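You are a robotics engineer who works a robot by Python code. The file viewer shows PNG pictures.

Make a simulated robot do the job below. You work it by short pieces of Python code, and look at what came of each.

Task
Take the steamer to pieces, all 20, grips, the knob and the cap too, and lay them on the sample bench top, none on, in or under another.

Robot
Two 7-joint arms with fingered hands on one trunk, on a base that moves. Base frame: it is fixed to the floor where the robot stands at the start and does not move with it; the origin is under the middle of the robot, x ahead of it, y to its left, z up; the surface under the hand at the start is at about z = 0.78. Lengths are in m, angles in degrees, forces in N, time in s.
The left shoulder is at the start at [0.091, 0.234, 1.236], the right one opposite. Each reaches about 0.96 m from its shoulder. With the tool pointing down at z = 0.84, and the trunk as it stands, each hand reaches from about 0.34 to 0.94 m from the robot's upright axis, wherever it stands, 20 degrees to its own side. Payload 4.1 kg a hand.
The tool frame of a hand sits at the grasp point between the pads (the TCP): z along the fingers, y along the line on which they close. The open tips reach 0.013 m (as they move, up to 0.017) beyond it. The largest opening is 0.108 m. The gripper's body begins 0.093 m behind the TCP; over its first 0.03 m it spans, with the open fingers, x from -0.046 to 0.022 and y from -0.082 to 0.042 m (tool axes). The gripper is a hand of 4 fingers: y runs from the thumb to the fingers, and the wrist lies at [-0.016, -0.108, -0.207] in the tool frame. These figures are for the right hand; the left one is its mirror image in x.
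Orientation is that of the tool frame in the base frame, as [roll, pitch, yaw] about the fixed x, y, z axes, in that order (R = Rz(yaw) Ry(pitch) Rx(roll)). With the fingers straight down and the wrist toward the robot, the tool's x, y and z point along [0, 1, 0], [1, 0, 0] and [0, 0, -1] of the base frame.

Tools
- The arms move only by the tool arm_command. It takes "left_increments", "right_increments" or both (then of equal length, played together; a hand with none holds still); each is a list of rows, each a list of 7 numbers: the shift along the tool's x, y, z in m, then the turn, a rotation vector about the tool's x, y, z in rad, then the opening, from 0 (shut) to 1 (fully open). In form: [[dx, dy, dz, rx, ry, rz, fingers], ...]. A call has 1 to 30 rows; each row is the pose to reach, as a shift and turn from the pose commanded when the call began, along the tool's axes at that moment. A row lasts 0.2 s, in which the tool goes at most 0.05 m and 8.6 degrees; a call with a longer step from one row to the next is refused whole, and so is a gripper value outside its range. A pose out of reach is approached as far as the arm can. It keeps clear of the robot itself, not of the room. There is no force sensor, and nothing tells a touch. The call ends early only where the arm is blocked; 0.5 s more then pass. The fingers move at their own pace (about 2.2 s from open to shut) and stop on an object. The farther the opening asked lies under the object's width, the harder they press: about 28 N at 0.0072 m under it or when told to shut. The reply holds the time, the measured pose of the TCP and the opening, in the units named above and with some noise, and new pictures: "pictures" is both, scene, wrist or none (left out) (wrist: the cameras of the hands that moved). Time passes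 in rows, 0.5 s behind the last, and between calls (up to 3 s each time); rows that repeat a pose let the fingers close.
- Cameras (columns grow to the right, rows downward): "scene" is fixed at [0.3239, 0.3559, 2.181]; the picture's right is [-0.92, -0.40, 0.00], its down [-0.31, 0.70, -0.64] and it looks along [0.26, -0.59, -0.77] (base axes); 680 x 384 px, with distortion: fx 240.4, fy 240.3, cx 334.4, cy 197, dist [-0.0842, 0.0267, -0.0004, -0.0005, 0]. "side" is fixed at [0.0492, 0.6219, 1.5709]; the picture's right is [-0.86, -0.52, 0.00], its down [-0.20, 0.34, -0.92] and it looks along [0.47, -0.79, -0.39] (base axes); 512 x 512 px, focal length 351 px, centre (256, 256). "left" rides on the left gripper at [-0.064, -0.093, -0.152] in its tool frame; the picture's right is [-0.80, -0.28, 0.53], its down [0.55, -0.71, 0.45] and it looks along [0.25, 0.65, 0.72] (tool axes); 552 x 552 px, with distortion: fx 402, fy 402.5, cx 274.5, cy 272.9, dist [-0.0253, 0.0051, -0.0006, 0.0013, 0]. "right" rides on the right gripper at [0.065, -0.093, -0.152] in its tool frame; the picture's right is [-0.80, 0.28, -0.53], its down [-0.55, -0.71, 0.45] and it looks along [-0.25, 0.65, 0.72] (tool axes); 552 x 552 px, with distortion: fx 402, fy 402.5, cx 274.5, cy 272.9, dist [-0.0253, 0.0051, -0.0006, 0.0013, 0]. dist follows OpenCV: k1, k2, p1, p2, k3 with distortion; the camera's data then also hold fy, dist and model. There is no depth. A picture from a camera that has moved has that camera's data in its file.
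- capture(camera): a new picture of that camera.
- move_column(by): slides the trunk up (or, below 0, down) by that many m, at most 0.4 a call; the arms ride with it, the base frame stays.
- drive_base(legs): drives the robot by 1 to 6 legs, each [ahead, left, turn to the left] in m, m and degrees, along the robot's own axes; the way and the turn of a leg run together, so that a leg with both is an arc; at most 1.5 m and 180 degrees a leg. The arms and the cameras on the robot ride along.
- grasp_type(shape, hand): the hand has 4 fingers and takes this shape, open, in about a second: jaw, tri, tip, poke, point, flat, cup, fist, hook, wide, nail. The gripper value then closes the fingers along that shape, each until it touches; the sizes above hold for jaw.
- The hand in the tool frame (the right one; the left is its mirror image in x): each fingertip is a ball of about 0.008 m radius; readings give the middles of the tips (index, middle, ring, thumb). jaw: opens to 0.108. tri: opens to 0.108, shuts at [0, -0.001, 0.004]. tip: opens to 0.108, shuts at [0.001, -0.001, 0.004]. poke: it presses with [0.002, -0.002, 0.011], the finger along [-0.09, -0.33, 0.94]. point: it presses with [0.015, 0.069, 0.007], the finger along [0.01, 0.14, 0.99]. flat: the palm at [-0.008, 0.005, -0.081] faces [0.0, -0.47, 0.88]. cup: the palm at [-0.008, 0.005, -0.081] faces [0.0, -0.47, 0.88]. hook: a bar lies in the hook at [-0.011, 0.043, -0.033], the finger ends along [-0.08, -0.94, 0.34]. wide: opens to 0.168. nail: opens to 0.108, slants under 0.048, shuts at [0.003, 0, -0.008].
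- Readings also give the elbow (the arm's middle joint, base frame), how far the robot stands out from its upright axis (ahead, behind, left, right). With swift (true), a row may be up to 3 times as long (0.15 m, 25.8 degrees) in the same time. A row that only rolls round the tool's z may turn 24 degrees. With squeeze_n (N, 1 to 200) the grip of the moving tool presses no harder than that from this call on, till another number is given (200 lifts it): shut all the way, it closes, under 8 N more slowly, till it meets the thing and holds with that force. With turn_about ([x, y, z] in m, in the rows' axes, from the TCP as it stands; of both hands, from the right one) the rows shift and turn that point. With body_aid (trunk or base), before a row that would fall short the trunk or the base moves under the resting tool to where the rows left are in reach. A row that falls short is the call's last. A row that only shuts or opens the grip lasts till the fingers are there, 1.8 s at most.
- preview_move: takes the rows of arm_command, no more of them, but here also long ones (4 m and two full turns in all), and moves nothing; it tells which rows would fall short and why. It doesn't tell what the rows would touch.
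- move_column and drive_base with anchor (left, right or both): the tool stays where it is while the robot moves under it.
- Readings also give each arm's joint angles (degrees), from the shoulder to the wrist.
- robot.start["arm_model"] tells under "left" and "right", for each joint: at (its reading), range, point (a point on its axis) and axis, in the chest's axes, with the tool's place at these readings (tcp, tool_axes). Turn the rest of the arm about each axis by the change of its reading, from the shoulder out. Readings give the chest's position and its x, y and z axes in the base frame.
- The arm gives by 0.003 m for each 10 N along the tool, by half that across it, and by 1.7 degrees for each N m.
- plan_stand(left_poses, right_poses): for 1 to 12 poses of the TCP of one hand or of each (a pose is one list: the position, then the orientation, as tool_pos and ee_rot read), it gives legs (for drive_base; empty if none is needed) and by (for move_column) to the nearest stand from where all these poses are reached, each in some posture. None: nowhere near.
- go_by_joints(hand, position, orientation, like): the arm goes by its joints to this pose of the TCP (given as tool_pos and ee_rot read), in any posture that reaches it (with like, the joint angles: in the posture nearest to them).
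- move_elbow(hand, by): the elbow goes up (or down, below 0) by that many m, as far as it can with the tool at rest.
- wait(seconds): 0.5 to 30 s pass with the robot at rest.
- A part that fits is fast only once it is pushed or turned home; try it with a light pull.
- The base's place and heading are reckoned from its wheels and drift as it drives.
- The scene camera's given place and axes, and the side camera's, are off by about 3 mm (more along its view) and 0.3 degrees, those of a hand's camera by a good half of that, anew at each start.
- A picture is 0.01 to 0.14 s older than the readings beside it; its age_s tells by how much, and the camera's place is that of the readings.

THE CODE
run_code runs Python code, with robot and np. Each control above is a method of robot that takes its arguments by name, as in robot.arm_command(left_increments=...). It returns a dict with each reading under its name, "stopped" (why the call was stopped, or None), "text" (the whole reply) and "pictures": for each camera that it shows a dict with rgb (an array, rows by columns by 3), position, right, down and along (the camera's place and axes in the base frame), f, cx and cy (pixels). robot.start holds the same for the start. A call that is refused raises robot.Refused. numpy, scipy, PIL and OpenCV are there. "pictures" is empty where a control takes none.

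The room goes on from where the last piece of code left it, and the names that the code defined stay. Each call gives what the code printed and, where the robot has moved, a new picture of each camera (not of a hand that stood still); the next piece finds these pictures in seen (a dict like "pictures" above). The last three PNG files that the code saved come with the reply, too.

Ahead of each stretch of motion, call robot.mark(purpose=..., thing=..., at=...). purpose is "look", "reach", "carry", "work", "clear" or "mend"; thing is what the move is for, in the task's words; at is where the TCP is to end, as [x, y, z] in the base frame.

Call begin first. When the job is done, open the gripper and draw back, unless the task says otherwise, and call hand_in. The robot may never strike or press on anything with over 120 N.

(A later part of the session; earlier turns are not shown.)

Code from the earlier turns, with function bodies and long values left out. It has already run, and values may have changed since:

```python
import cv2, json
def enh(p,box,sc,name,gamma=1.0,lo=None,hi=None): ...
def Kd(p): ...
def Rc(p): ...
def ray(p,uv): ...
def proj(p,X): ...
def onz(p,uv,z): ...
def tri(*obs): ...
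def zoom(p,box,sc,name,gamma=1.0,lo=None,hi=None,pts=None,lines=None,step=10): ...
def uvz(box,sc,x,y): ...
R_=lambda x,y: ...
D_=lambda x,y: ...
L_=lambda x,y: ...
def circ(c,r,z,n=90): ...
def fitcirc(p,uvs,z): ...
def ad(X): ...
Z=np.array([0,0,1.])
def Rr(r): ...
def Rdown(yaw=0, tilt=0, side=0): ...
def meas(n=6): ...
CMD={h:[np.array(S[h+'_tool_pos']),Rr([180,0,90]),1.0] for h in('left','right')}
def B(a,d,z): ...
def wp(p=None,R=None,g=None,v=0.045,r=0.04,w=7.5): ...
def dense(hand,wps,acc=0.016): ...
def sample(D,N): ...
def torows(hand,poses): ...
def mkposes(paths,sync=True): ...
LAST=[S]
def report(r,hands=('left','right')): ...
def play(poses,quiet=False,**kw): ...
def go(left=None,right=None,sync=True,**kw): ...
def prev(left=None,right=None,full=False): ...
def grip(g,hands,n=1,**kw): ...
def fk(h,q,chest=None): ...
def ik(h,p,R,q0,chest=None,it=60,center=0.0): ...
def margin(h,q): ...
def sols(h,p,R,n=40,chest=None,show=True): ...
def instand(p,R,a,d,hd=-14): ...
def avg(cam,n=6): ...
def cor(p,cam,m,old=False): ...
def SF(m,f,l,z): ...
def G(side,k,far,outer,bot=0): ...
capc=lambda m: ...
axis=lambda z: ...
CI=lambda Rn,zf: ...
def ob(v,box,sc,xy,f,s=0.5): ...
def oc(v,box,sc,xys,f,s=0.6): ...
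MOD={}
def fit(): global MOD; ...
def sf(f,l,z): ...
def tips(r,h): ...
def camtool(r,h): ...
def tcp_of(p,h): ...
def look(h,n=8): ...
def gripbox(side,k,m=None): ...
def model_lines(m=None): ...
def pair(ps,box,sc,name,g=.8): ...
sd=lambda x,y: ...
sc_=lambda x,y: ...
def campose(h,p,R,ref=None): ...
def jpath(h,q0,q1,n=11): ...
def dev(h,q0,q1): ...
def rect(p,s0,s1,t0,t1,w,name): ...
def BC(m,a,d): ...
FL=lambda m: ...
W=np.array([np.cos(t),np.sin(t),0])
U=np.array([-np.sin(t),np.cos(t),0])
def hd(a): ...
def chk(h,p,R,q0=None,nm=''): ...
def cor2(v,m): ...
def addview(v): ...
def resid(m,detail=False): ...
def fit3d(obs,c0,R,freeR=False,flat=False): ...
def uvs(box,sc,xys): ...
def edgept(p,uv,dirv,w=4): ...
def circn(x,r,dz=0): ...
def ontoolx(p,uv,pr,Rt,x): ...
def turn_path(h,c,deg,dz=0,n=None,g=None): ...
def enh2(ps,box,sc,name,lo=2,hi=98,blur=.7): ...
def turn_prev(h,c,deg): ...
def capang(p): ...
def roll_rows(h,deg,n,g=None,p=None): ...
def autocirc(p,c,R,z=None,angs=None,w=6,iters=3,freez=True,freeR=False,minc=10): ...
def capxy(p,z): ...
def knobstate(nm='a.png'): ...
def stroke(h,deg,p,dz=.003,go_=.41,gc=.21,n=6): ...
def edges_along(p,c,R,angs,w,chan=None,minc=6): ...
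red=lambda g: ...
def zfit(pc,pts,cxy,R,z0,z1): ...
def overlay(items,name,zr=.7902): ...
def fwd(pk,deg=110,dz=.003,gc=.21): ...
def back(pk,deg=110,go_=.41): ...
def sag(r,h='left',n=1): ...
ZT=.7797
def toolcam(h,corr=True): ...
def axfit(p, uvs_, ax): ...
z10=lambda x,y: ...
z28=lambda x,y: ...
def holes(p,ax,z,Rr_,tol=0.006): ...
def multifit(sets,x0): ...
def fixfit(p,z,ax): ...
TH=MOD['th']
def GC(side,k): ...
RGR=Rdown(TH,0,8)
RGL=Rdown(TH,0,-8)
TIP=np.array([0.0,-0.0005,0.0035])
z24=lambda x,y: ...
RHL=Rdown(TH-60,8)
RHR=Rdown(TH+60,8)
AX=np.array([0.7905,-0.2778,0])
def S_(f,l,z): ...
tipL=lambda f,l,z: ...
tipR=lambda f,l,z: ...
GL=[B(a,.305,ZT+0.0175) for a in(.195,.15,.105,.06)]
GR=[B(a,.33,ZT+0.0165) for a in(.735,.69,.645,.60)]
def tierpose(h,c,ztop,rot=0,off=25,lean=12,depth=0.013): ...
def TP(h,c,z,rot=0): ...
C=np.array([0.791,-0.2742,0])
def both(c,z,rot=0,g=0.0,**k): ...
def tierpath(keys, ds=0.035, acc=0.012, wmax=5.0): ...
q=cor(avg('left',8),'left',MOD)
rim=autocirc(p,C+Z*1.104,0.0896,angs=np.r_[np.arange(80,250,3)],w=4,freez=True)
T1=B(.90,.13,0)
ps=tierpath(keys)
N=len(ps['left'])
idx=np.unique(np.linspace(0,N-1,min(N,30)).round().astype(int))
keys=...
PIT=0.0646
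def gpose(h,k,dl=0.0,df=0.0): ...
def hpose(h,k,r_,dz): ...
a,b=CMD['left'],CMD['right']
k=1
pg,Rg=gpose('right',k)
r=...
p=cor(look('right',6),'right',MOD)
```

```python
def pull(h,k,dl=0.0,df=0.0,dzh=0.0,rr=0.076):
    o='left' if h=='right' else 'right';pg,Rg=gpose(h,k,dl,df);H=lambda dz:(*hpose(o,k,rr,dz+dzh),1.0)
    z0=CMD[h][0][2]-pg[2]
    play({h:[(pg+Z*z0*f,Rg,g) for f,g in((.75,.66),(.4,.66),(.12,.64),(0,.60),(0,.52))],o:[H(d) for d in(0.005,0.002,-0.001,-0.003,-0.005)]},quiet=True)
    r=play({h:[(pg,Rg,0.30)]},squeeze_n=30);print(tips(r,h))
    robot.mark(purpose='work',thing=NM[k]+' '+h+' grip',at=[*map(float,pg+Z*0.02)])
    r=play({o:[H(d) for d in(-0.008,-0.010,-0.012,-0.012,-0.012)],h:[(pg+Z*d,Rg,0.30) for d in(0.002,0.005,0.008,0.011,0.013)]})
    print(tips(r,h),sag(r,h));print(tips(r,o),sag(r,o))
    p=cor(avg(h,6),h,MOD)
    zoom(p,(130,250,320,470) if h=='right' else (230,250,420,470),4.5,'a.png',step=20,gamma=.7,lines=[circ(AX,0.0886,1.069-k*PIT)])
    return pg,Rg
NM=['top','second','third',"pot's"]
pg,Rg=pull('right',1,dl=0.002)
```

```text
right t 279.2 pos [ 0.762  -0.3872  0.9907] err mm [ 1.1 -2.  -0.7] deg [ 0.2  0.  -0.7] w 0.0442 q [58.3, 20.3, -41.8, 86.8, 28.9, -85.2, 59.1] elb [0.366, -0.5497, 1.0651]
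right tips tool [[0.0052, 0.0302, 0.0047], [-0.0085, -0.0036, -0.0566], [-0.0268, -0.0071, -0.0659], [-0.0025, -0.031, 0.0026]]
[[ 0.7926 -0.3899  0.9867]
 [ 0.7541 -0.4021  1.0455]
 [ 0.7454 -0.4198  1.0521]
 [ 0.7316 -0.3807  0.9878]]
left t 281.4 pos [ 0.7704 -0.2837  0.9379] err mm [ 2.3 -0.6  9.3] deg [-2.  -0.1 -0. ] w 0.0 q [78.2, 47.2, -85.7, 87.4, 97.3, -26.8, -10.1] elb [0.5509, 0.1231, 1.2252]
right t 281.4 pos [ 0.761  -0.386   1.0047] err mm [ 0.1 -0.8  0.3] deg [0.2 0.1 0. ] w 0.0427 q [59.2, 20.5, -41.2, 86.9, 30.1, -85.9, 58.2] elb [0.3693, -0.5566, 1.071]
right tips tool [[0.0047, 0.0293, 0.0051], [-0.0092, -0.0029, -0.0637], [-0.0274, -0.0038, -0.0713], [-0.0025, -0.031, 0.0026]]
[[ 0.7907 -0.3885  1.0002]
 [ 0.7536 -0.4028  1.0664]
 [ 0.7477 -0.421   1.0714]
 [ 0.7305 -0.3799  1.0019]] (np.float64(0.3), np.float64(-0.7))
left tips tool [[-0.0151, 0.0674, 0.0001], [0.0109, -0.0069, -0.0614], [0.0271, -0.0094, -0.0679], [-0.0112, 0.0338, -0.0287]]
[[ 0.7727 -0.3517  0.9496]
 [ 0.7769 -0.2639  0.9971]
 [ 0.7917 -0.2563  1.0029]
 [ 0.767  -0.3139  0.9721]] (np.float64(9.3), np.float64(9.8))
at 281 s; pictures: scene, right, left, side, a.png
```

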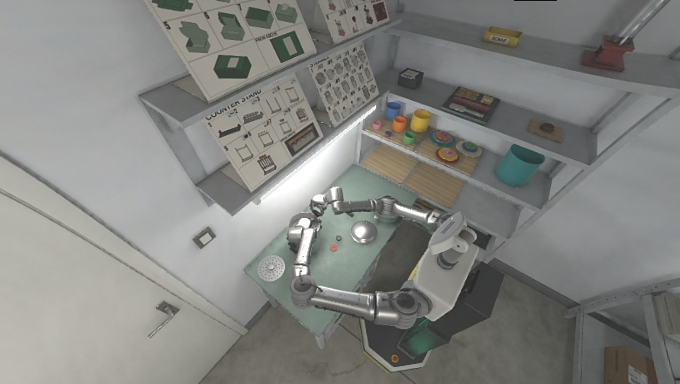

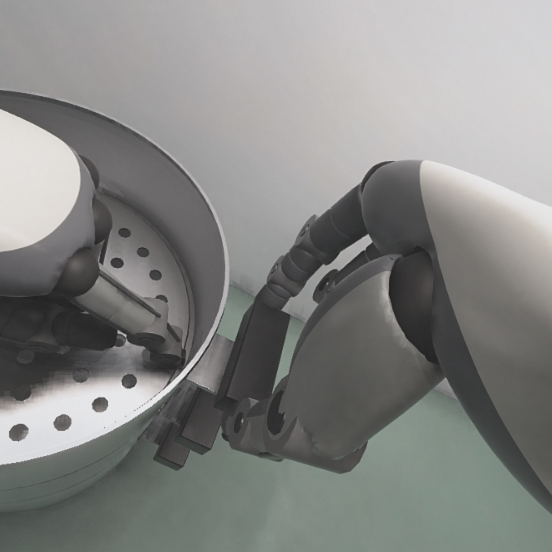

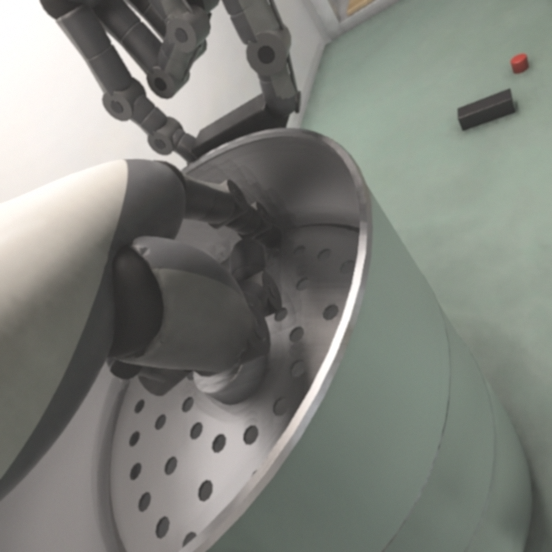

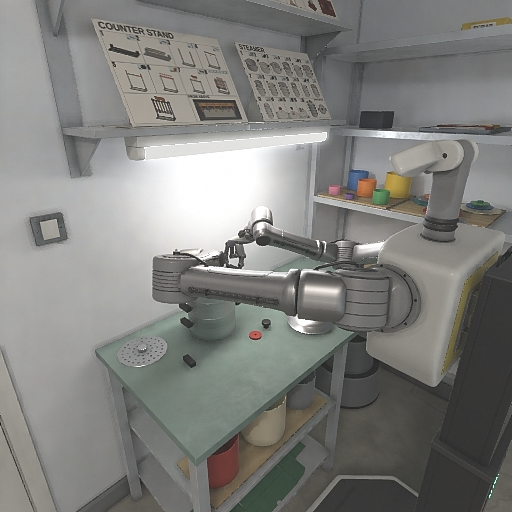

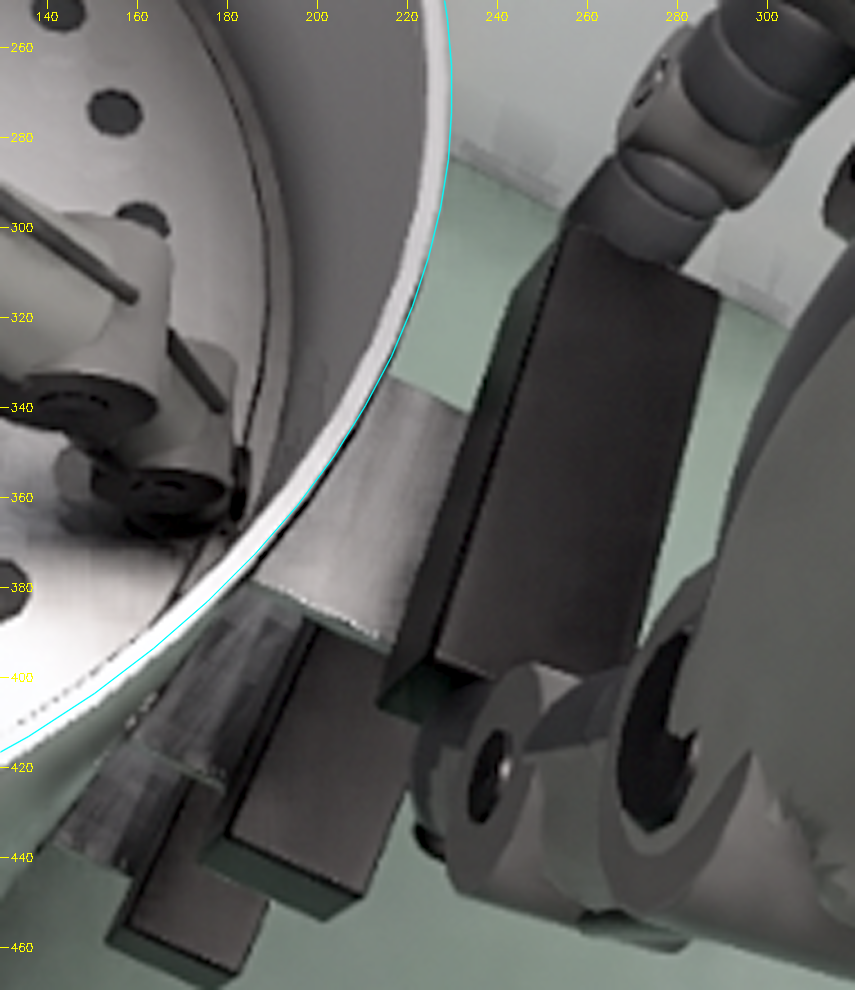

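```python
def lay_right(k,pg,g,dz=0.0148):
    T=np.r_[GR[k][:2],ZT+dz];pl_,_=gpose('left',k)
    robot.mark(purpose='carry',thing=NM[k]+' right grip',at=[*map(float,T)])
    mid=pg+Z*(0.025 if k<3 else 0.035)-U*0.09-W*0.03
    r=go(right=[wp(pg+Z*0.038,RGR,g,v=0.015,r=0.015),wp(mid,RGR,g,r=0.06),wp(T+Z*0.05,RGR,g,r=0.03),wp(T+Z*0.012,RGR,g,v=0.02,r=0.005),wp(T,RGR,g,v=0.005)],
         left=[wp(*hpose('left',k,0.074,0.015),1.0,v=0.012,r=0.01),wp(*hpose('left',k,0.055,0.10+(0.03 if k==3 else 0)),1.0,v=0.035,r=0.03),wp(pl_+Z*0.055,RGL,1.0)],squeeze_n=15)
    print(tips(r,'right'),sag(r,'right'));return T
def to_left(k,T,dzh=0.0):
    pl_,_=gpose('left',k)
    robot.mark(purpose='clear',thing=NM[k]+' right grip',at=[*map(float,T+Z*0.08)])
    play({'right':[(T+Z*0.001,RGR,0.62)]},quiet=True)
    go(right=[wp(T+Z*0.035,RGR,0.66,v=0.025,r=0.02),wp(T+Z*0.09+U*0.01,Rdown(TH+10,2,6),1.0)],quiet=True)
    robot.mark(purpose='reach',thing=NM[k]+' left grip',at=[*map(float,pl_)])
    robot.grasp_type(shape='point',hand='right'); CMD['right'][2]=1.0
    robot.grasp_type(shape='tip',hand='left'); CMD['left'][2]=1.0
    r=go(right=[wp(B(.60,.37,1.11-k*PIT),Rdown(TH+40,6),1.0,r=0.1),wp(*hpose('right',k,0.055,0.11),1.0,r=0.04),wp(*hpose('right',k,0.070,0.045),1.0,v=0.03,r=0.02),wp(*hpose('right',k,0.075,0.007+dzh),1.0,v=0.015)],
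         left=[wp(pl_+Z*0.022,RGL,0.68,v=0.015)])
    p=cor(look('left',6),'left',MOD)
    zoom(p,(172,100,552,520),2.4,'a.png',step=20,gamma=.8,lines=gripbox(1,k)+[circ(AX,0.0886,1.069-k*PIT)])
T=lay_right(1,pg,0.33)
if LAST[0]['right_width']>0.039: to_left(1,T)
```

```text
left t 284.9 pos [ 0.821  -0.1689  1.0481] err mm [ 0.6 -1.7  1.7] deg [ 0.2 -0.1 -0. ] w 0.1038 q [88.3, 60.2, -91.9, 99.1, 63.8, -49.3, 74.2] elb [0.5296, 0.1841, 1.3089]
right t 284.9 pos [ 0.6297 -0.5621  0.7964] err mm [ 0.5 -2.6  1.9] deg [0.1 0.2 0.1] w 0.0443 q [27.8, 36.2, -37.0, 97.5, 24.6, -64.8, 48.8] elb [0.1831, -0.6535, 0.9627]
right tips tool [[-0.0016, 0.0291, 0.0041], [-0.0092, -0.0029, -0.0637], [-0.0274, -0.0038, -0.0713], [-0.003, -0.0327, 0.0032]]
[[ 0.6575 -0.5707  0.792 ]
 [ 0.6224 -0.5787  0.8582]
 [ 0.6166 -0.5969  0.8632]
 [ 0.5975 -0.556   0.7929]] (np.float64(1.9), np.float64(1.6))
left t 294.7 pos [ 0.8225 -0.1678  1.014 ] err mm [ 2.1 -0.6  0.6] deg [ 0.1 -0.1 -0. ] w 0.0757 q [85.4, 59.1, -93.0, 98.6, 59.5, -47.1, 76.8] elb [0.5311, 0.1797, 1.2958]
right t 294.7 pos [ 0.774  -0.2629  0.9473] err mm [-0.1 -1.6 -0.3] deg [-0.1 -0.1 -0.2] w 0.1037 q [62.2, 16.9, -48.0, 76.4, 58.8, -58.3, -1.3] elb [0.3853, -0.5266, 1.0829]
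left tcp [ 0.8219 -0.1688  1.0134] err mm [ 1.5 -1.6  0. ] deg [ 0.05  0.06 -0.1 ]
at 295 s; pictures: scene, right, left, side, a.png
```

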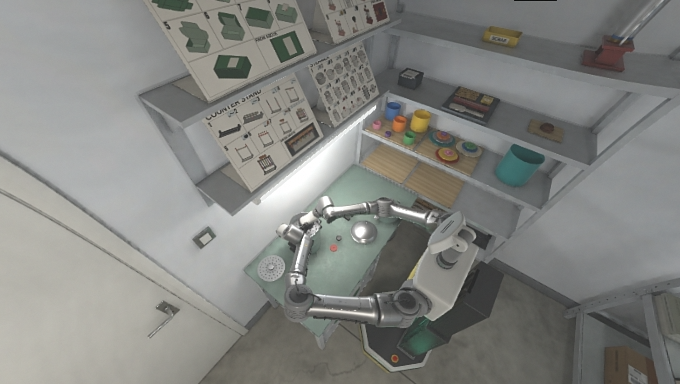

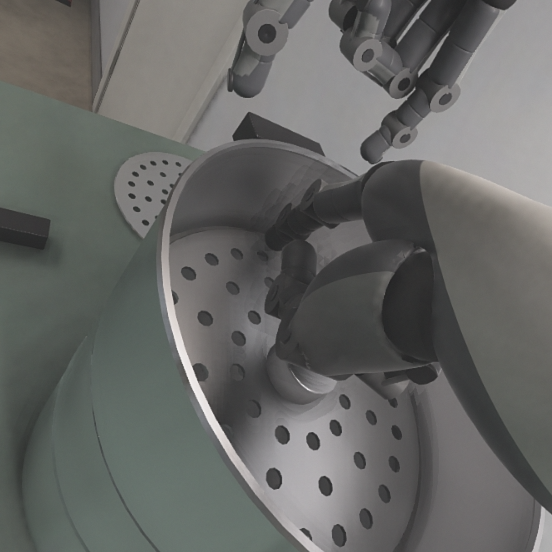

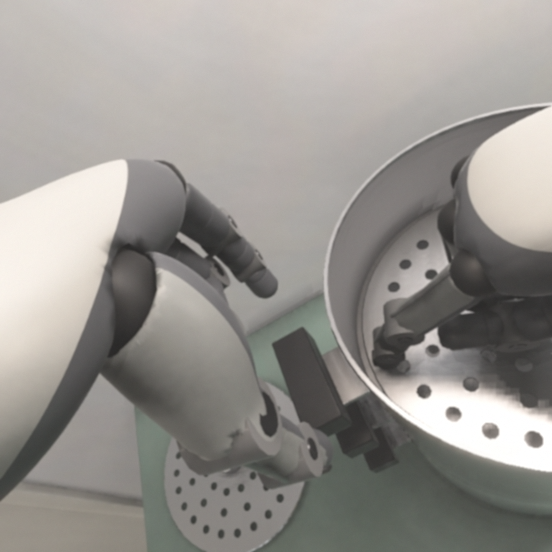

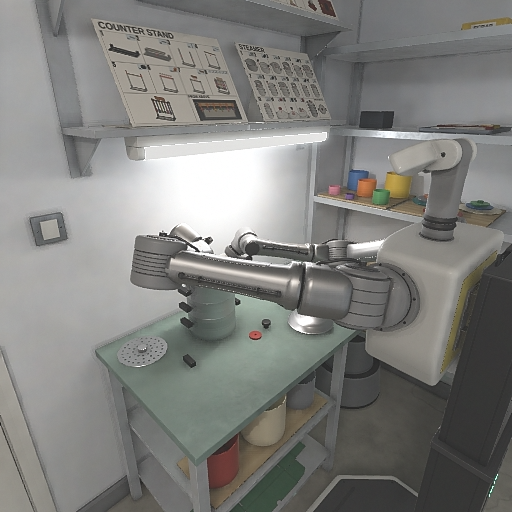

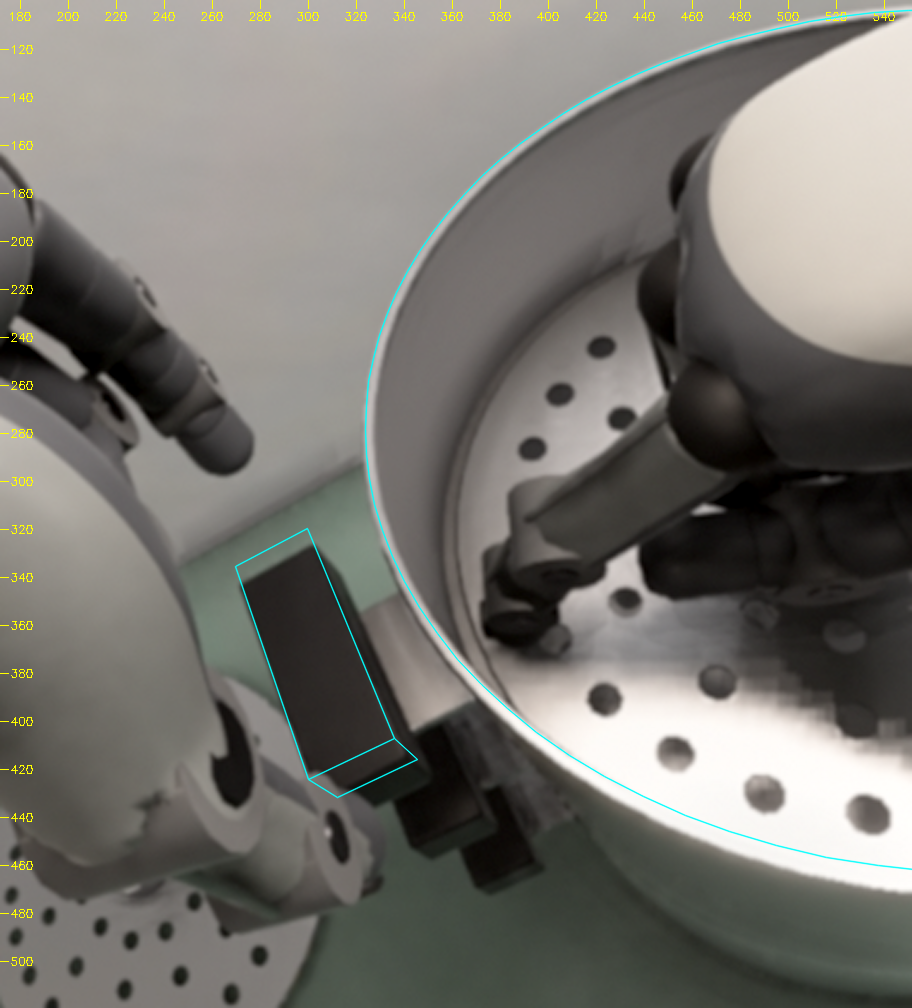

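```python
def rimpts(p,c,R,angs,w=8):
    # brightest-ridge/strongest edge points near the projected circle
    g=cv2.GaussianBlur(p['rgb'].astype(np.float32).mean(2),(0,0),.8);t=np.radians(angs);d=np.c_[np.cos(t),np.sin(t),0*t]
    uv=proj(p,c+R*d);tn=proj(p,c+R*np.c_[np.cos(t+.01),np.sin(t+.01),0*t])-uv;n=np.c_[tn[:,1],-tn[:,0]];n/=np.linalg.norm(n,axis=1)[:,None]
    s=np.linspace(-w-4,w+4,(2*w+8)*4+1);out=[]
    for a,b in zip(uv,n):
        q=(a+s[:,None]*b).astype(np.float32)
        if q.min()<1 or q.max()>550: continue
        v=cv2.remap(g,q[None,:,0].copy(),q[None,:,1].copy(),cv2.INTER_CUBIC)[0];m=np.minimum(v[16:-16]-v[:-32],v[16:-16]-v[32:]);j=np.argmax(m)
        if m[j]>12: out.append(q[16+j])
    return np.array(out,float)
pl=cor(avg('left',8),'left',MOD);pr=cor(avg('right',8),'right',MOD);c0=AX+Z*(1.069-PIT)
ul=rimpts(pl,c0,0.0896,np.arange(-10,180,5));ur=rimpts(pr,c0,0.0896,np.arange(80,260,5));print(len(ul),len(ur))
print(fit3d([(pl,ul),(pr,ur)],c0,0.0896)); print(fit3d([(pl,ul)],c0,0.0896,flat=True),fit3d([(pr,ur)],c0,0.0896,flat=True))
zoom(pr,(0,100,420,552),2.2,'a.png',step=20,gamma=.8,lines=gripbox(1,1)+[circ(AX,0.0896,1.069-PIT),circ(AX,0.0906,1.069-2*PIT)[20:60],circ(AX,0.0906,ZT)[20:60]])
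zoom(pl,(252,280,552,552),3.3,'b.png',step=20,gamma=.6,lines=gripbox(1,1)+gripbox(1,2)+gripbox(1,3)+[circ(AX,0.0896,1.069-PIT),circ(AX,0.0906,ZT)[20:60]])
print([np.round(onz(pl,z,1.059-PIT)-sf(f,l,1.059-PIT),4) for z,f,l in(((172+312/2.4,100+547/2.4),.0252,.1043),((172+243/2.4,100+583/2.4),.0252,.1227),((172+401/2.4,100+753/2.4),-.0252,.1043))])
```

```text
24 20
(array([ 0.788 , -0.2783,  1.0074,  0.0241,  0.013 ,  0.0896]), np.float64(1.34))
(array([ 0.7882, -0.2784,  1.0048,  0.    ,  0.    ,  0.0896]), np.float64(0.69)) (array([ 0.7913, -0.2749,  1.0039,  0.    ,  0.    ,  0.0896]), np.float64(2.09))
[array([-0.0048,  0.0018,  0.    ]), array([-0.005 ,  0.0008,  0.    ]), array([-0.0033,  0.0006,  0.    ])]
at 295 s; pictures: a.png, b.png
```

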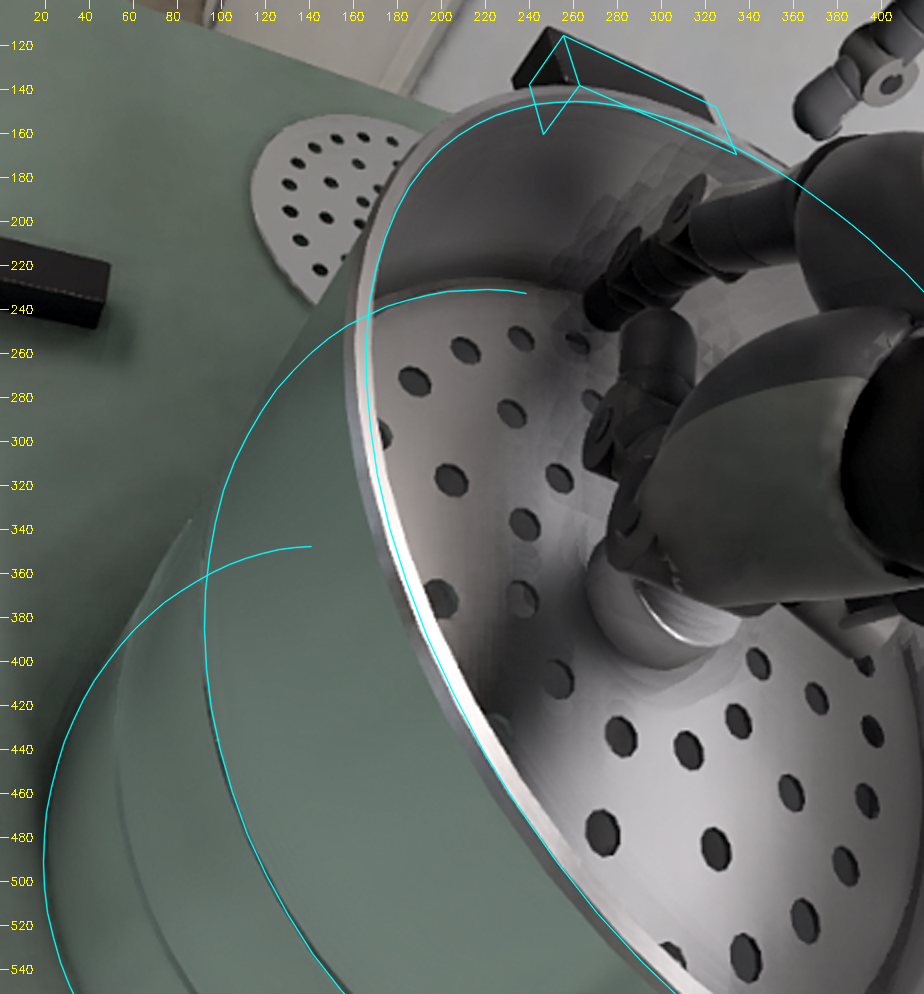

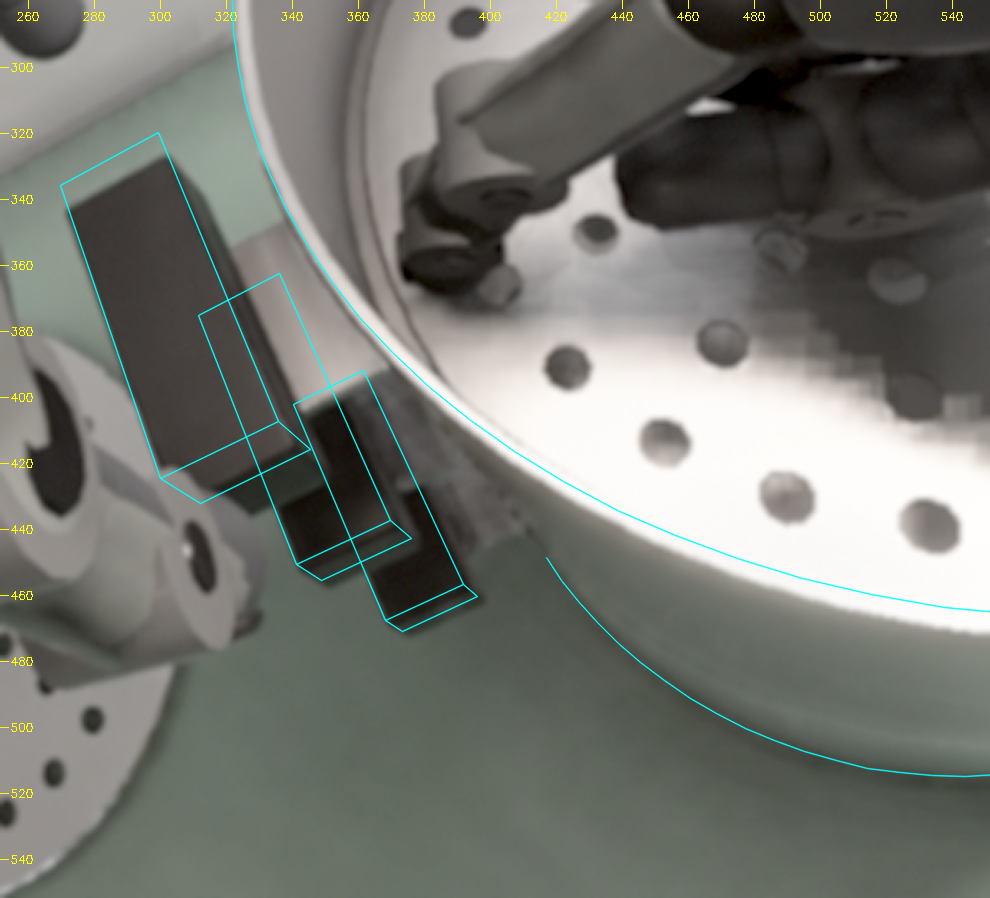

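```python
def pull(h,k,dl=0.0,df=0.0,dzh=0.0,rr=0.076,G_=0.33):
    o='left' if h=='right' else 'right';pg,Rg=gpose(h,k,dl,df);H=lambda dz:(*hpose(o,k,rr,dz+dzh),1.0)
    z0=CMD[h][0][2]-pg[2]
    play({h:[(pg+Z*z0*f,Rg,g) for f,g in((.75,.66),(.4,.66),(.12,.64),(0,.60),(0,.52))],o:[H(d) for d in(0.005,0.002,-0.001,-0.003,-0.005)]},quiet=True)
    r=play({h:[(pg,Rg,G_)]},squeeze_n=30);print(tips(r,h))
    robot.mark(purpose='work',thing=NM[k]+' '+h+' grip',at=[*map(float,pg+Z*0.02)])
    r=play({o:[H(d) for d in(-0.008,-0.010,-0.012,-0.012,-0.012)],h:[(pg+Z*d,Rg,G_) for d in(0.002,0.005,0.008,0.011,0.013)]})
    print(tips(r,h),sag(r,h));print(tips(r,o),sag(r,o))
    p=cor(avg(h,6),h,MOD)
    zoom(p,(130,250,320,470) if h=='right' else (230,250,420,470),4.5,'a.png',step=20,gamma=.7,lines=[circ(AX,0.0886,1.069-k*PIT)])
    return pg,Rg
pg,Rg=pull('left',1,dl=-0.0012,df=-0.0057,G_=0.32,rr=0.0765)
```

```text
left t 297.3 pos [ 0.815  -0.1682  0.9913] err mm [ 0.4 -1.4 -0.1] deg [ 0.1 -0.1 -0.1] w 0.0425 q [82.9, 58.6, -93.0, 99.1, 56.1, -46.4, 78.8] elb [0.531, 0.1816, 1.2785]
left tips tool [[0.0005, 0.0311, 0.0037], [0.0086, -0.0041, -0.057], [0.0273, -0.0078, -0.0652], [0.0032, -0.031, 0.0032]]
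[[ 0.845  -0.1765  0.9876]
 [ 0.8153 -0.1513  1.0466]
 [ 0.8169 -0.1314  1.0521]
 [ 0.7858 -0.1573  0.9876]]
right t 298.9 pos [ 0.7757 -0.2616  0.9367] err mm [ 1.2 -1.7  8.1] deg [ 1.5 -1.1 -0.2] w 0.0 q [60.7, 16.5, -47.8, 75.9, 58.2, -55.5, -2.4] elb [0.3768, -0.5285, 1.0724]
left t 298.9 pos [ 0.8147 -0.1672  1.0051] err mm [ 0.1 -0.4  0.7] deg [ 0.1 -0.  -0. ] w 0.0439 q [83.9, 59.1, -92.5, 99.5, 57.6, -47.3, 78.1] elb [0.5286, 0.1829, 1.2849]
left tips tool [[-0.0061, 0.0312, 0.0054], [0.0081, -0.0034, -0.0634], [0.0273, -0.004, -0.0712], [0.0022, -0.0299, 0.0035]]
[[ 0.843  -0.182   1.0006]
 [ 0.8158 -0.1502  1.0668]
 [ 0.8206 -0.1306  1.0719]
 [ 0.7863 -0.1577  1.0013]] (np.float64(0.7), np.float64(0.9))
right tips tool [[0.0149, 0.0694, -0.0009], [-0.0115, -0.0086, -0.0612], [-0.027, -0.0104, -0.0689], [0.0109, 0.0341, -0.0289]]
[[ 0.814  -0.2032  0.9496]
 [ 0.7704 -0.2833  0.9954]
 [ 0.7791 -0.2966  1.0026]
 [ 0.7886 -0.2339  0.9711]] (np.float64(8.1), np.float64(8.6))
at 299 s; pictures: scene, right, left, side, a.png
```

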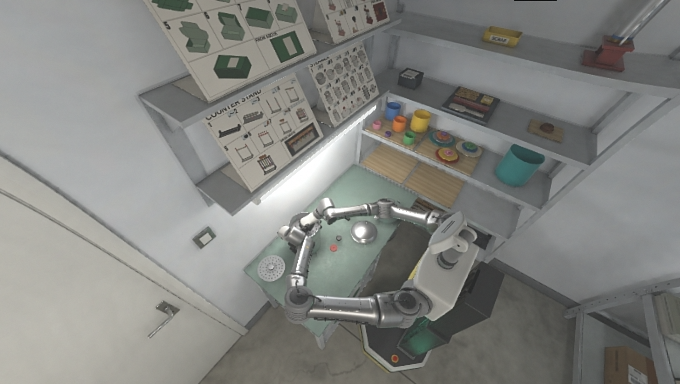

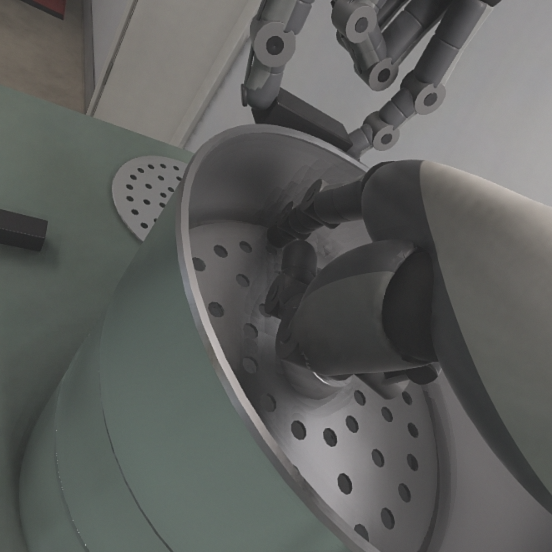

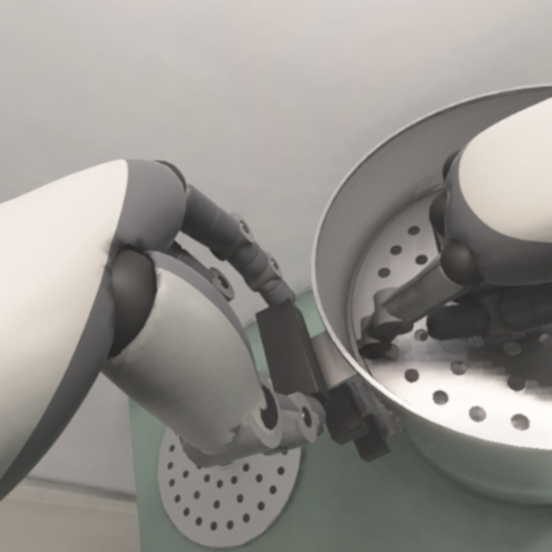

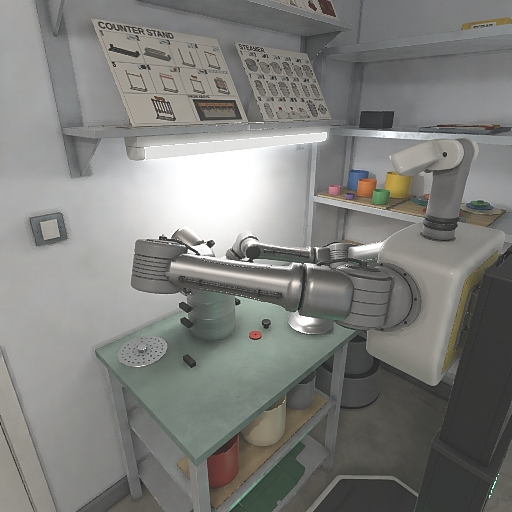

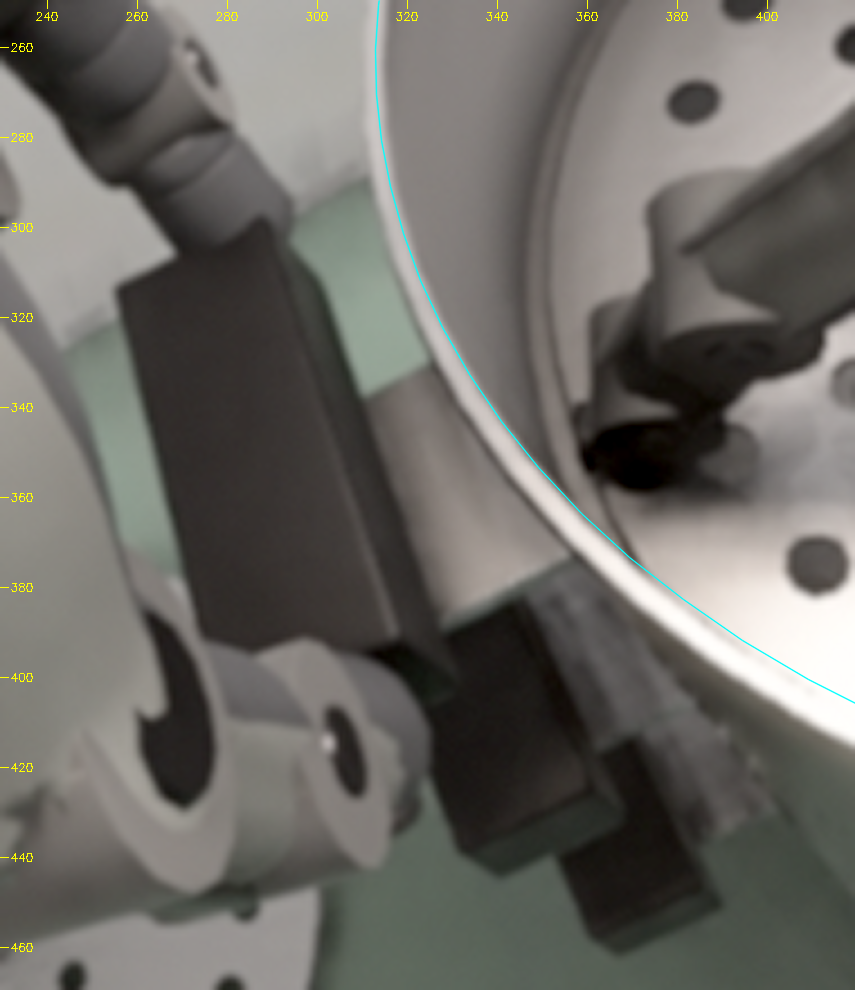

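```python
PLT={1:(B(1.07,.33,0),-22),2:(B(.90,.425,0),-12),3:(B(.715,.48,0),-5)}
RPR=Rdown(0,0)
for k in(1,2,3):
    chk('right',AX+Z*(1.0245-k*PIT),RPR,nm=f'pick {k}')
    for dy in(-15,0,15): chk('right',PLT[k][0]+Z*0.795,Rdown(PLT[k][1]+dy,0),nm=f'   place {PLT[k][1]+dy}')
def lay_left(k,pg,g,dz=0.0165):
    T=np.r_[GL[k][:2],ZT+dz]
    robot.mark(purpose='carry',thing=NM[k]+' left grip',at=[*map(float,T)])
    mid=pg+Z*(0.025 if k<3 else 0.035)+U*0.07-W*0.05
    r=go(left=[wp(pg+Z*0.038,RGL,g,v=0.015,r=0.015),wp(mid,RGL,g,r=0.06),wp(T+Z*0.05,RGL,g,r=0.03),wp(T+Z*0.012,RGL,g,v=0.02,r=0.005),wp(T,RGL,g,v=0.005)],
         right=[wp(*hpose('right',k,0.074,0.015),1.0,v=0.012,r=0.01),wp(*hpose('right',k,0.055,0.09+(0.03 if k==3 else 0)),1.0,v=0.035,r=0.03),wp(AX+Z*(1.105-k*PIT),RPR,1.0)],squeeze_n=15)
    print(tips(r,'left'),sag(r,'left'));return T
T=lay_left(1,pg,0.35)
```

```text
pick 1 right e 0.0 [ 71.  14. -61.  72.  38. -71.  55.] m 37 elb [0.68 0.1  1.12] wr [0.42 0.32 1.17]
   place -37 right e 0.0 [ 27.  54. -27.  69.  39. -50.  36.] m 65 elb [ 0.98 -0.11  1.04] wr [1.04 0.22 1.  ]
   place -22 right e 0.0 [ 28.  57. -29.  67.  55. -45.  14.] m 65 elb [ 0.99 -0.11  1.06] wr [1.07 0.22 1.  ]
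   place -7 right e 0.0 [ 31.  57. -29.  61.  74. -46. -14.] m 59 elb [ 0.99 -0.09  1.07] wr [1.1  0.22 1.  ]
pick 2 right e 0.0 [ 65.  11. -61.  67.  33. -66.  54.] m 34 elb [0.67 0.09 1.08] wr [0.42 0.32 1.1 ]
   place -27 right e 0.0 [ 39.  41. -35.  64.  33. -53.  37.] m 62 elb [ 0.9  -0.02  1.03] wr [0.89 0.32 1.  ]
   place -12 right e 0.0 [ 41.  43. -37.  63.  48. -48.  16.] m 61 elb [ 0.92 -0.02  1.04] wr [0.92 0.32 1.  ]
   place 3 right e 0.0 [ 44.  44. -37.  58.  66. -47. -10.] m 56 elb [ 0.92 -0.01  1.06] wr [0.95 0.33 1.  ]
pick 3 right e 0.0 [ 61.   7. -62.  59.  29. -60.  53.] m 30 elb [0.65 0.07 1.05] wr [0.42 0.32 1.04]
   place -20 right e 0.0 [ 50.  25. -43.  55.  28. -54.  41.] m 48 elb [0.79 0.04 1.03] wr [0.72 0.37 1.  ]
   place -5 right e 0.0 [ 51.  28. -44.  55.  41. -49.  21.] m 51 elb [0.81 0.04 1.04] wr [0.75 0.38 1.  ]
   place 10 right e 0.0 [ 54.  29. -44.  50.  59. -47.  -4.] m 48 elb [0.81 0.05 1.06] wr [0.77 0.39 1.  ]
left t 302.2 pos [ 0.7398 -0.0294  0.7967] err mm [0.4 0.8 0.5] deg [-0.   0.2  0.1] w 0.0454 q [54.2, 67.3, -90.7, 102.5, 23.3, -34.0, 91.1] elb [0.4665, 0.2844, 1.1657]
right t 302.2 pos [ 0.7905 -0.2794  1.0403] err mm [ 0.  -1.6 -0.1] deg [ 0.1 -0.  -0.2] w 0.0 q [72.5, 12.6, -49.2, 75.3, 36.6, -83.1, 49.2] elb [0.4169, -0.4852, 1.1353]
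left tips tool [[0.002, 0.0308, 0.004], [0.0081, -0.0034, -0.0634], [0.0273, -0.004, -0.0712], [0.0025, -0.031, 0.0029]]
[[ 0.7699 -0.0361  0.7924]
 [ 0.7412 -0.0122  0.8583]
 [ 0.7459  0.0073  0.8634]
 [ 0.7104 -0.0193  0.7936]] (np.float64(0.5), np.float64(2.7))
at 302 s; pictures: scene, right, left, side
```

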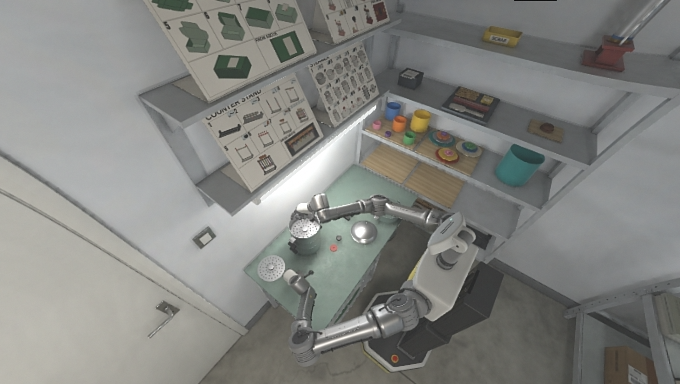

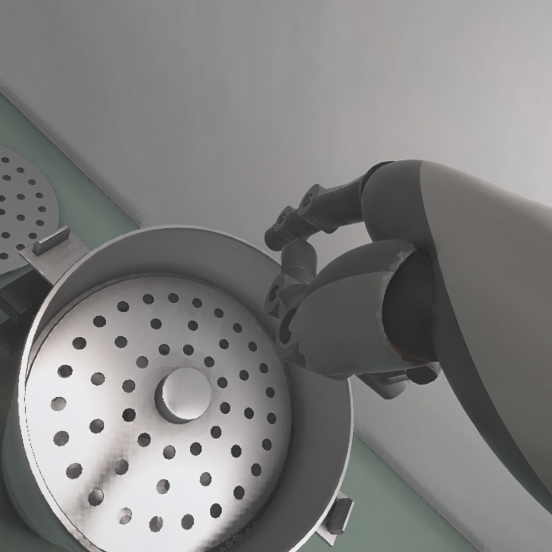

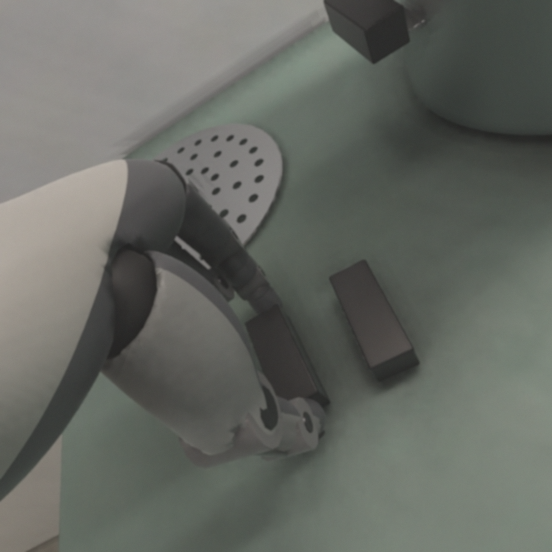

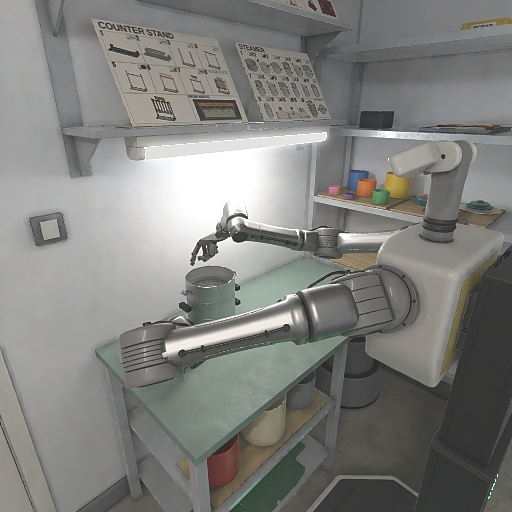

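```python
def take_plate(k,T,zp=None):
    zp=1.0110-k*PIT if zp is None else zp
    p=cor(avg('right',8),'right',MOD);ff=fixfit(p,zp-0.0017,AX);print('plate',ff)
    t,_=tcp_of(avg('right',8),'right');err=t-CMD['right'][0];print('err',err)
    P=np.r_[ff[0][:2]-err[:2],zp+0.0115]+RPR.apply([0.0005,0.0005,0])
    robot.mark(purpose='reach',thing=NM[k]+' plate',at=[*map(float,P)])
    robot.grasp_type(shape='tri',hand='right'); CMD['right'][2]=1.0
    play({'left':[(T+Z*0.001,RGL,0.62)],'right':[(CMD['right'][0],RPR,0.62)]},quiet=True)
    r=go(right=[wp(P+Z*0.04,RPR,0.44,v=0.025,r=0.01),wp(P+Z*0.012,RPR,0.42,v=0.02,r=0.005),wp(P,RPR,0.40,v=0.006)],left=[wp(T+Z*0.035,RGL,0.66,v=0.025,r=0.02),wp(T+Z*0.11,Rdown(TH-15,0,-6),0.9)])
    print(sag(r,'right'))
    r=grip(0.15,'right',squeeze_n=12);print(tips(r,'right'),sag(r,'right'))
    robot.mark(purpose='carry',thing=NM[k]+' plate',at=[*map(float,PLT[k][0]+Z*0.795)])
    r=go(right=[wp(P+Z*0.018,RPR,0.15,v=0.007)]);print(tips(r,'right'),sag(r,'right'))
    p=cor(avg('right',6),'right',MOD);print('lifted?',fixfit(p,zp+0.0143,AX))
    zoom(p,(0,100,452,552),2.2,'a.png',step=20,lines=[circ(AX,0.0886,1.069-k*PIT),circ(ff[0],0.0686,zp-0.0017),circ(ff[0],0.0686,zp+0.0143)])
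    return P
PBk=take_plate(1,T)
```

```text
plate (array([ 0.7906, -0.2752,  1.006 ]), 0.06, 43)
err [ 0.0004 -0.0002  0.0018]
left t 305.9 pos [ 0.7398 -0.0303  0.907 ] err mm [ 0.4 -0.1  0.8] deg [-0.   0.1  0.2] w 0.0987 q [74.6, 76.2, -102.8, 111.1, 44.4, -26.7, 68.9] elb [0.4678, 0.2935, 1.2725]
right t 305.9 pos [ 0.7901 -0.2768  0.9599] err mm [-0.6 -2.3  2. ] deg [ 0.1 -0.1 -0.1] w 0.0434 q [66.8, 11.0, -53.5, 72.5, 32.2, -75.9, 50.5] elb [0.4021, -0.4829, 1.094]
(np.float64(2.0), np.float64(0.1))
right t 306.6 pos [ 0.7897 -0.2763  0.96  ] err mm [-1.  -1.8  2.1] deg [ 0.2 -0.  -0.1] w 0.0249 q [66.8, 11.0, -53.5, 72.5, 32.3, -76.0, 50.5] elb [0.4021, -0.4829, 1.094]
right tips tool [[0.0098, 0.0202, 0.0052], [-0.0101, 0.0186, 0.0051], [-0.0263, -0.0076, -0.0589], [-0.0006, -0.0224, 0.0043]]
[[ 0.8099 -0.2665  0.9548]
 [ 0.8083 -0.2864  0.9549]
 [ 0.7821 -0.3028  1.0188]
 [ 0.7673 -0.2768  0.9557]] (np.float64(2.1), np.float64(2.0))
right t 307.7 pos [ 0.7908 -0.2762  0.9757] err mm [ 0.1 -1.7 -0.2] deg [ 0.2  0.1 -0.1] w 0.0234 q [68.0, 11.3, -52.5, 73.3, 33.1, -77.7, 50.2] elb [0.4092, -0.4817, 1.1052]
right tips tool [[0.0095, 0.0182, 0.0036], [-0.0101, 0.0172, 0.0037], [-0.0269, -0.006, -0.0678], [-0.0011, -0.0222, 0.0035]]
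[[ 0.809  -0.2667  0.9721]
 [ 0.808  -0.2863  0.9719]
 [ 0.7849 -0.3033  1.0434]
 [ 0.7686 -0.2772  0.9722]] (np.float64(-0.2), np.float64(-0.6))
lifted? (array([ 0.7911, -0.2755,  1.0034]), 0.04, 22)
at 308 s; pictures: scene, right, left, side, a.png
```

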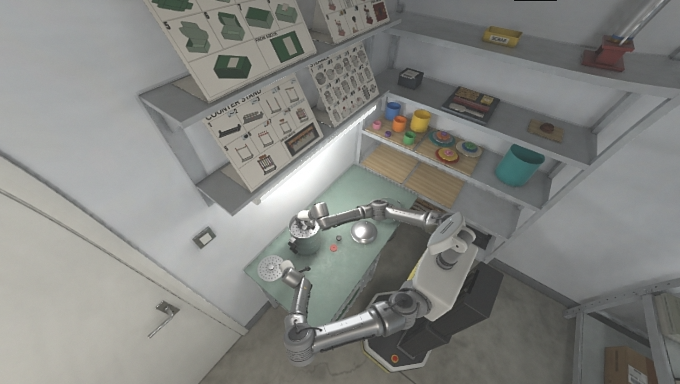

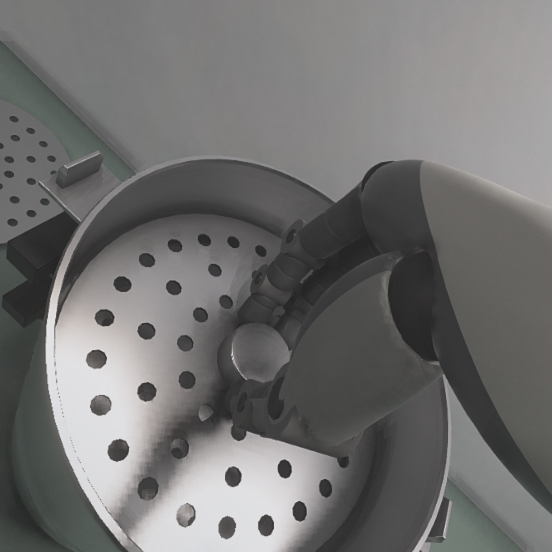

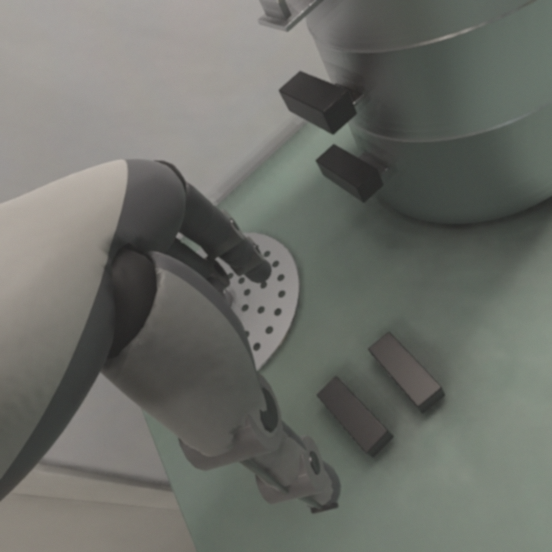

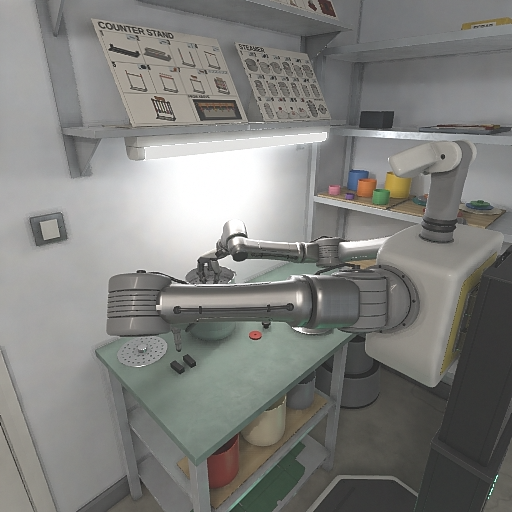

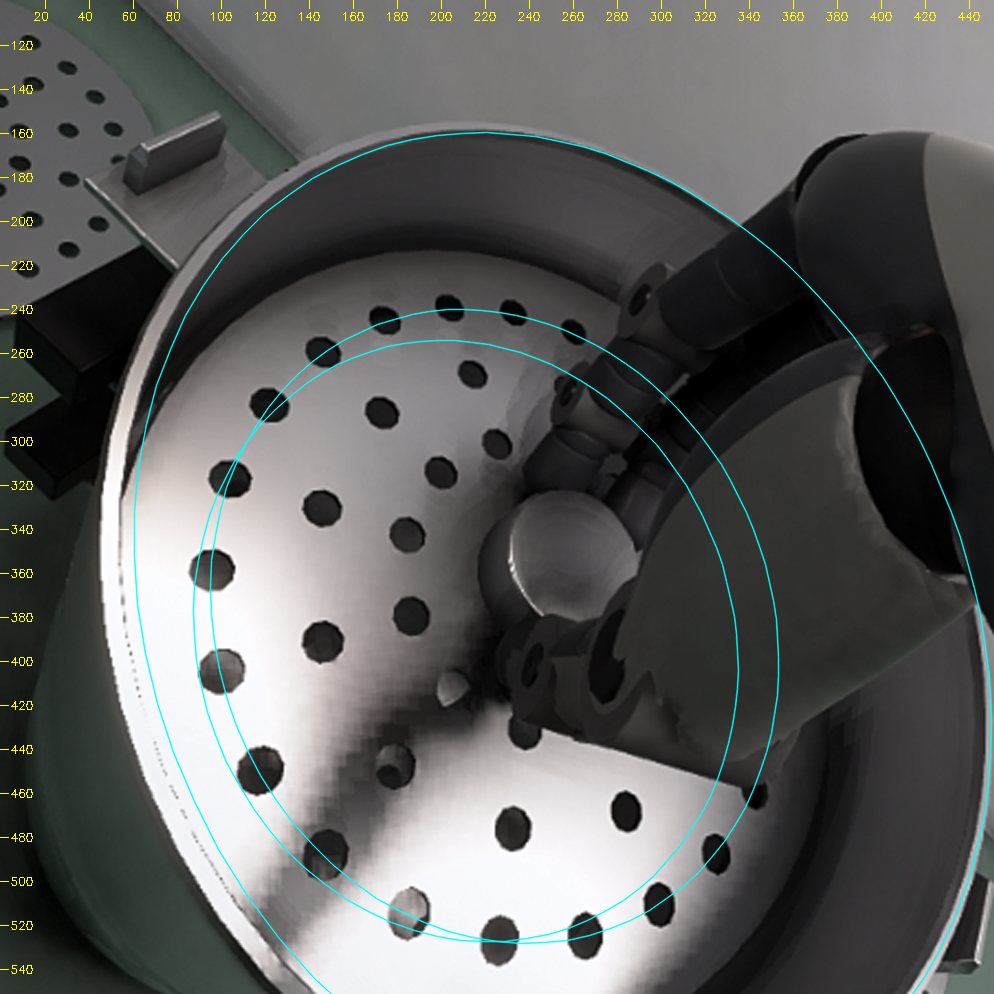

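```python
def lay_plate(k,P,left=True,zt=None):
    D,yaw=PLT[k];D=D+Z*0.7955;Rp=Rdown(yaw,0);zt=1.069-k*PIT if zt is None else zt
    kw={}
    if left:
        pL,RLt=TP('left',AX,zt)
        robot.grasp_type(shape='tri',hand='left'); CMD['left'][2]=1.0
        kw['left']=[wp(pL+Z*0.065+U*0.07-W*0.03,Rdown(TH-55,0,-2),0.4,r=0.05),wp(pL+Z*0.04,RLt,0.27,v=0.02)]
    r=go(right=[wp(np.r_[P[:2],zt+0.062],RPR,0.15,v=0.025,r=0.025),wp(np.r_[P[:2],zt+0.05]-U*0.23,Rdown(yaw*.4,0),0.15,v=0.04,r=0.06),wp(D+Z*0.06,Rp,0.15,v=0.04,r=0.04),wp(D+Z*0.012,Rp,0.15,v=0.015,r=0.005),wp(D,Rp,0.15,v=0.005)],**kw)
    print(tips(r,'right'),sag(r,'right'));return D,Rp
PLT[1]=(B(1.07,.33,0),-18)
D,Rp=lay_plate(1,PBk)
```

```text
left t 315.9 pos [ 0.7811 -0.1879  1.0315] err mm [ 1.   1.2 -0.4] deg [ 0.2  0.2 -0.2] w 0.0308 q [91.6, 55.9, -90.5, 84.1, 123.3, -45.7, -33.9] elb [0.5414, 0.1489, 1.3236]
right t 315.9 pos [ 0.5336 -0.9307  0.7978] err mm [-1.  -3.2  2.3] deg [ 0.2 -0.2 -0.1] w 0.0227 q [27.1, 56.3, -24.7, 67.6, 58.4, -46.4, 6.3] elb [0.1228, -0.7447, 1.0546]
right tips tool [[0.0099, 0.0175, 0.0037], [-0.0091, 0.0176, 0.0036], [-0.027, -0.004, -0.0706], [-0.0011, -0.0222, 0.0035]]
[[ 0.5533 -0.9267  0.7942]
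 [ 0.5475 -0.9448  0.7942]
 [ 0.5212 -0.9553  0.8683]
 [ 0.5122 -0.9248  0.7943]] (np.float64(2.3), np.float64(0.7))
at 316 s; pictures: scene, right, left, side
```

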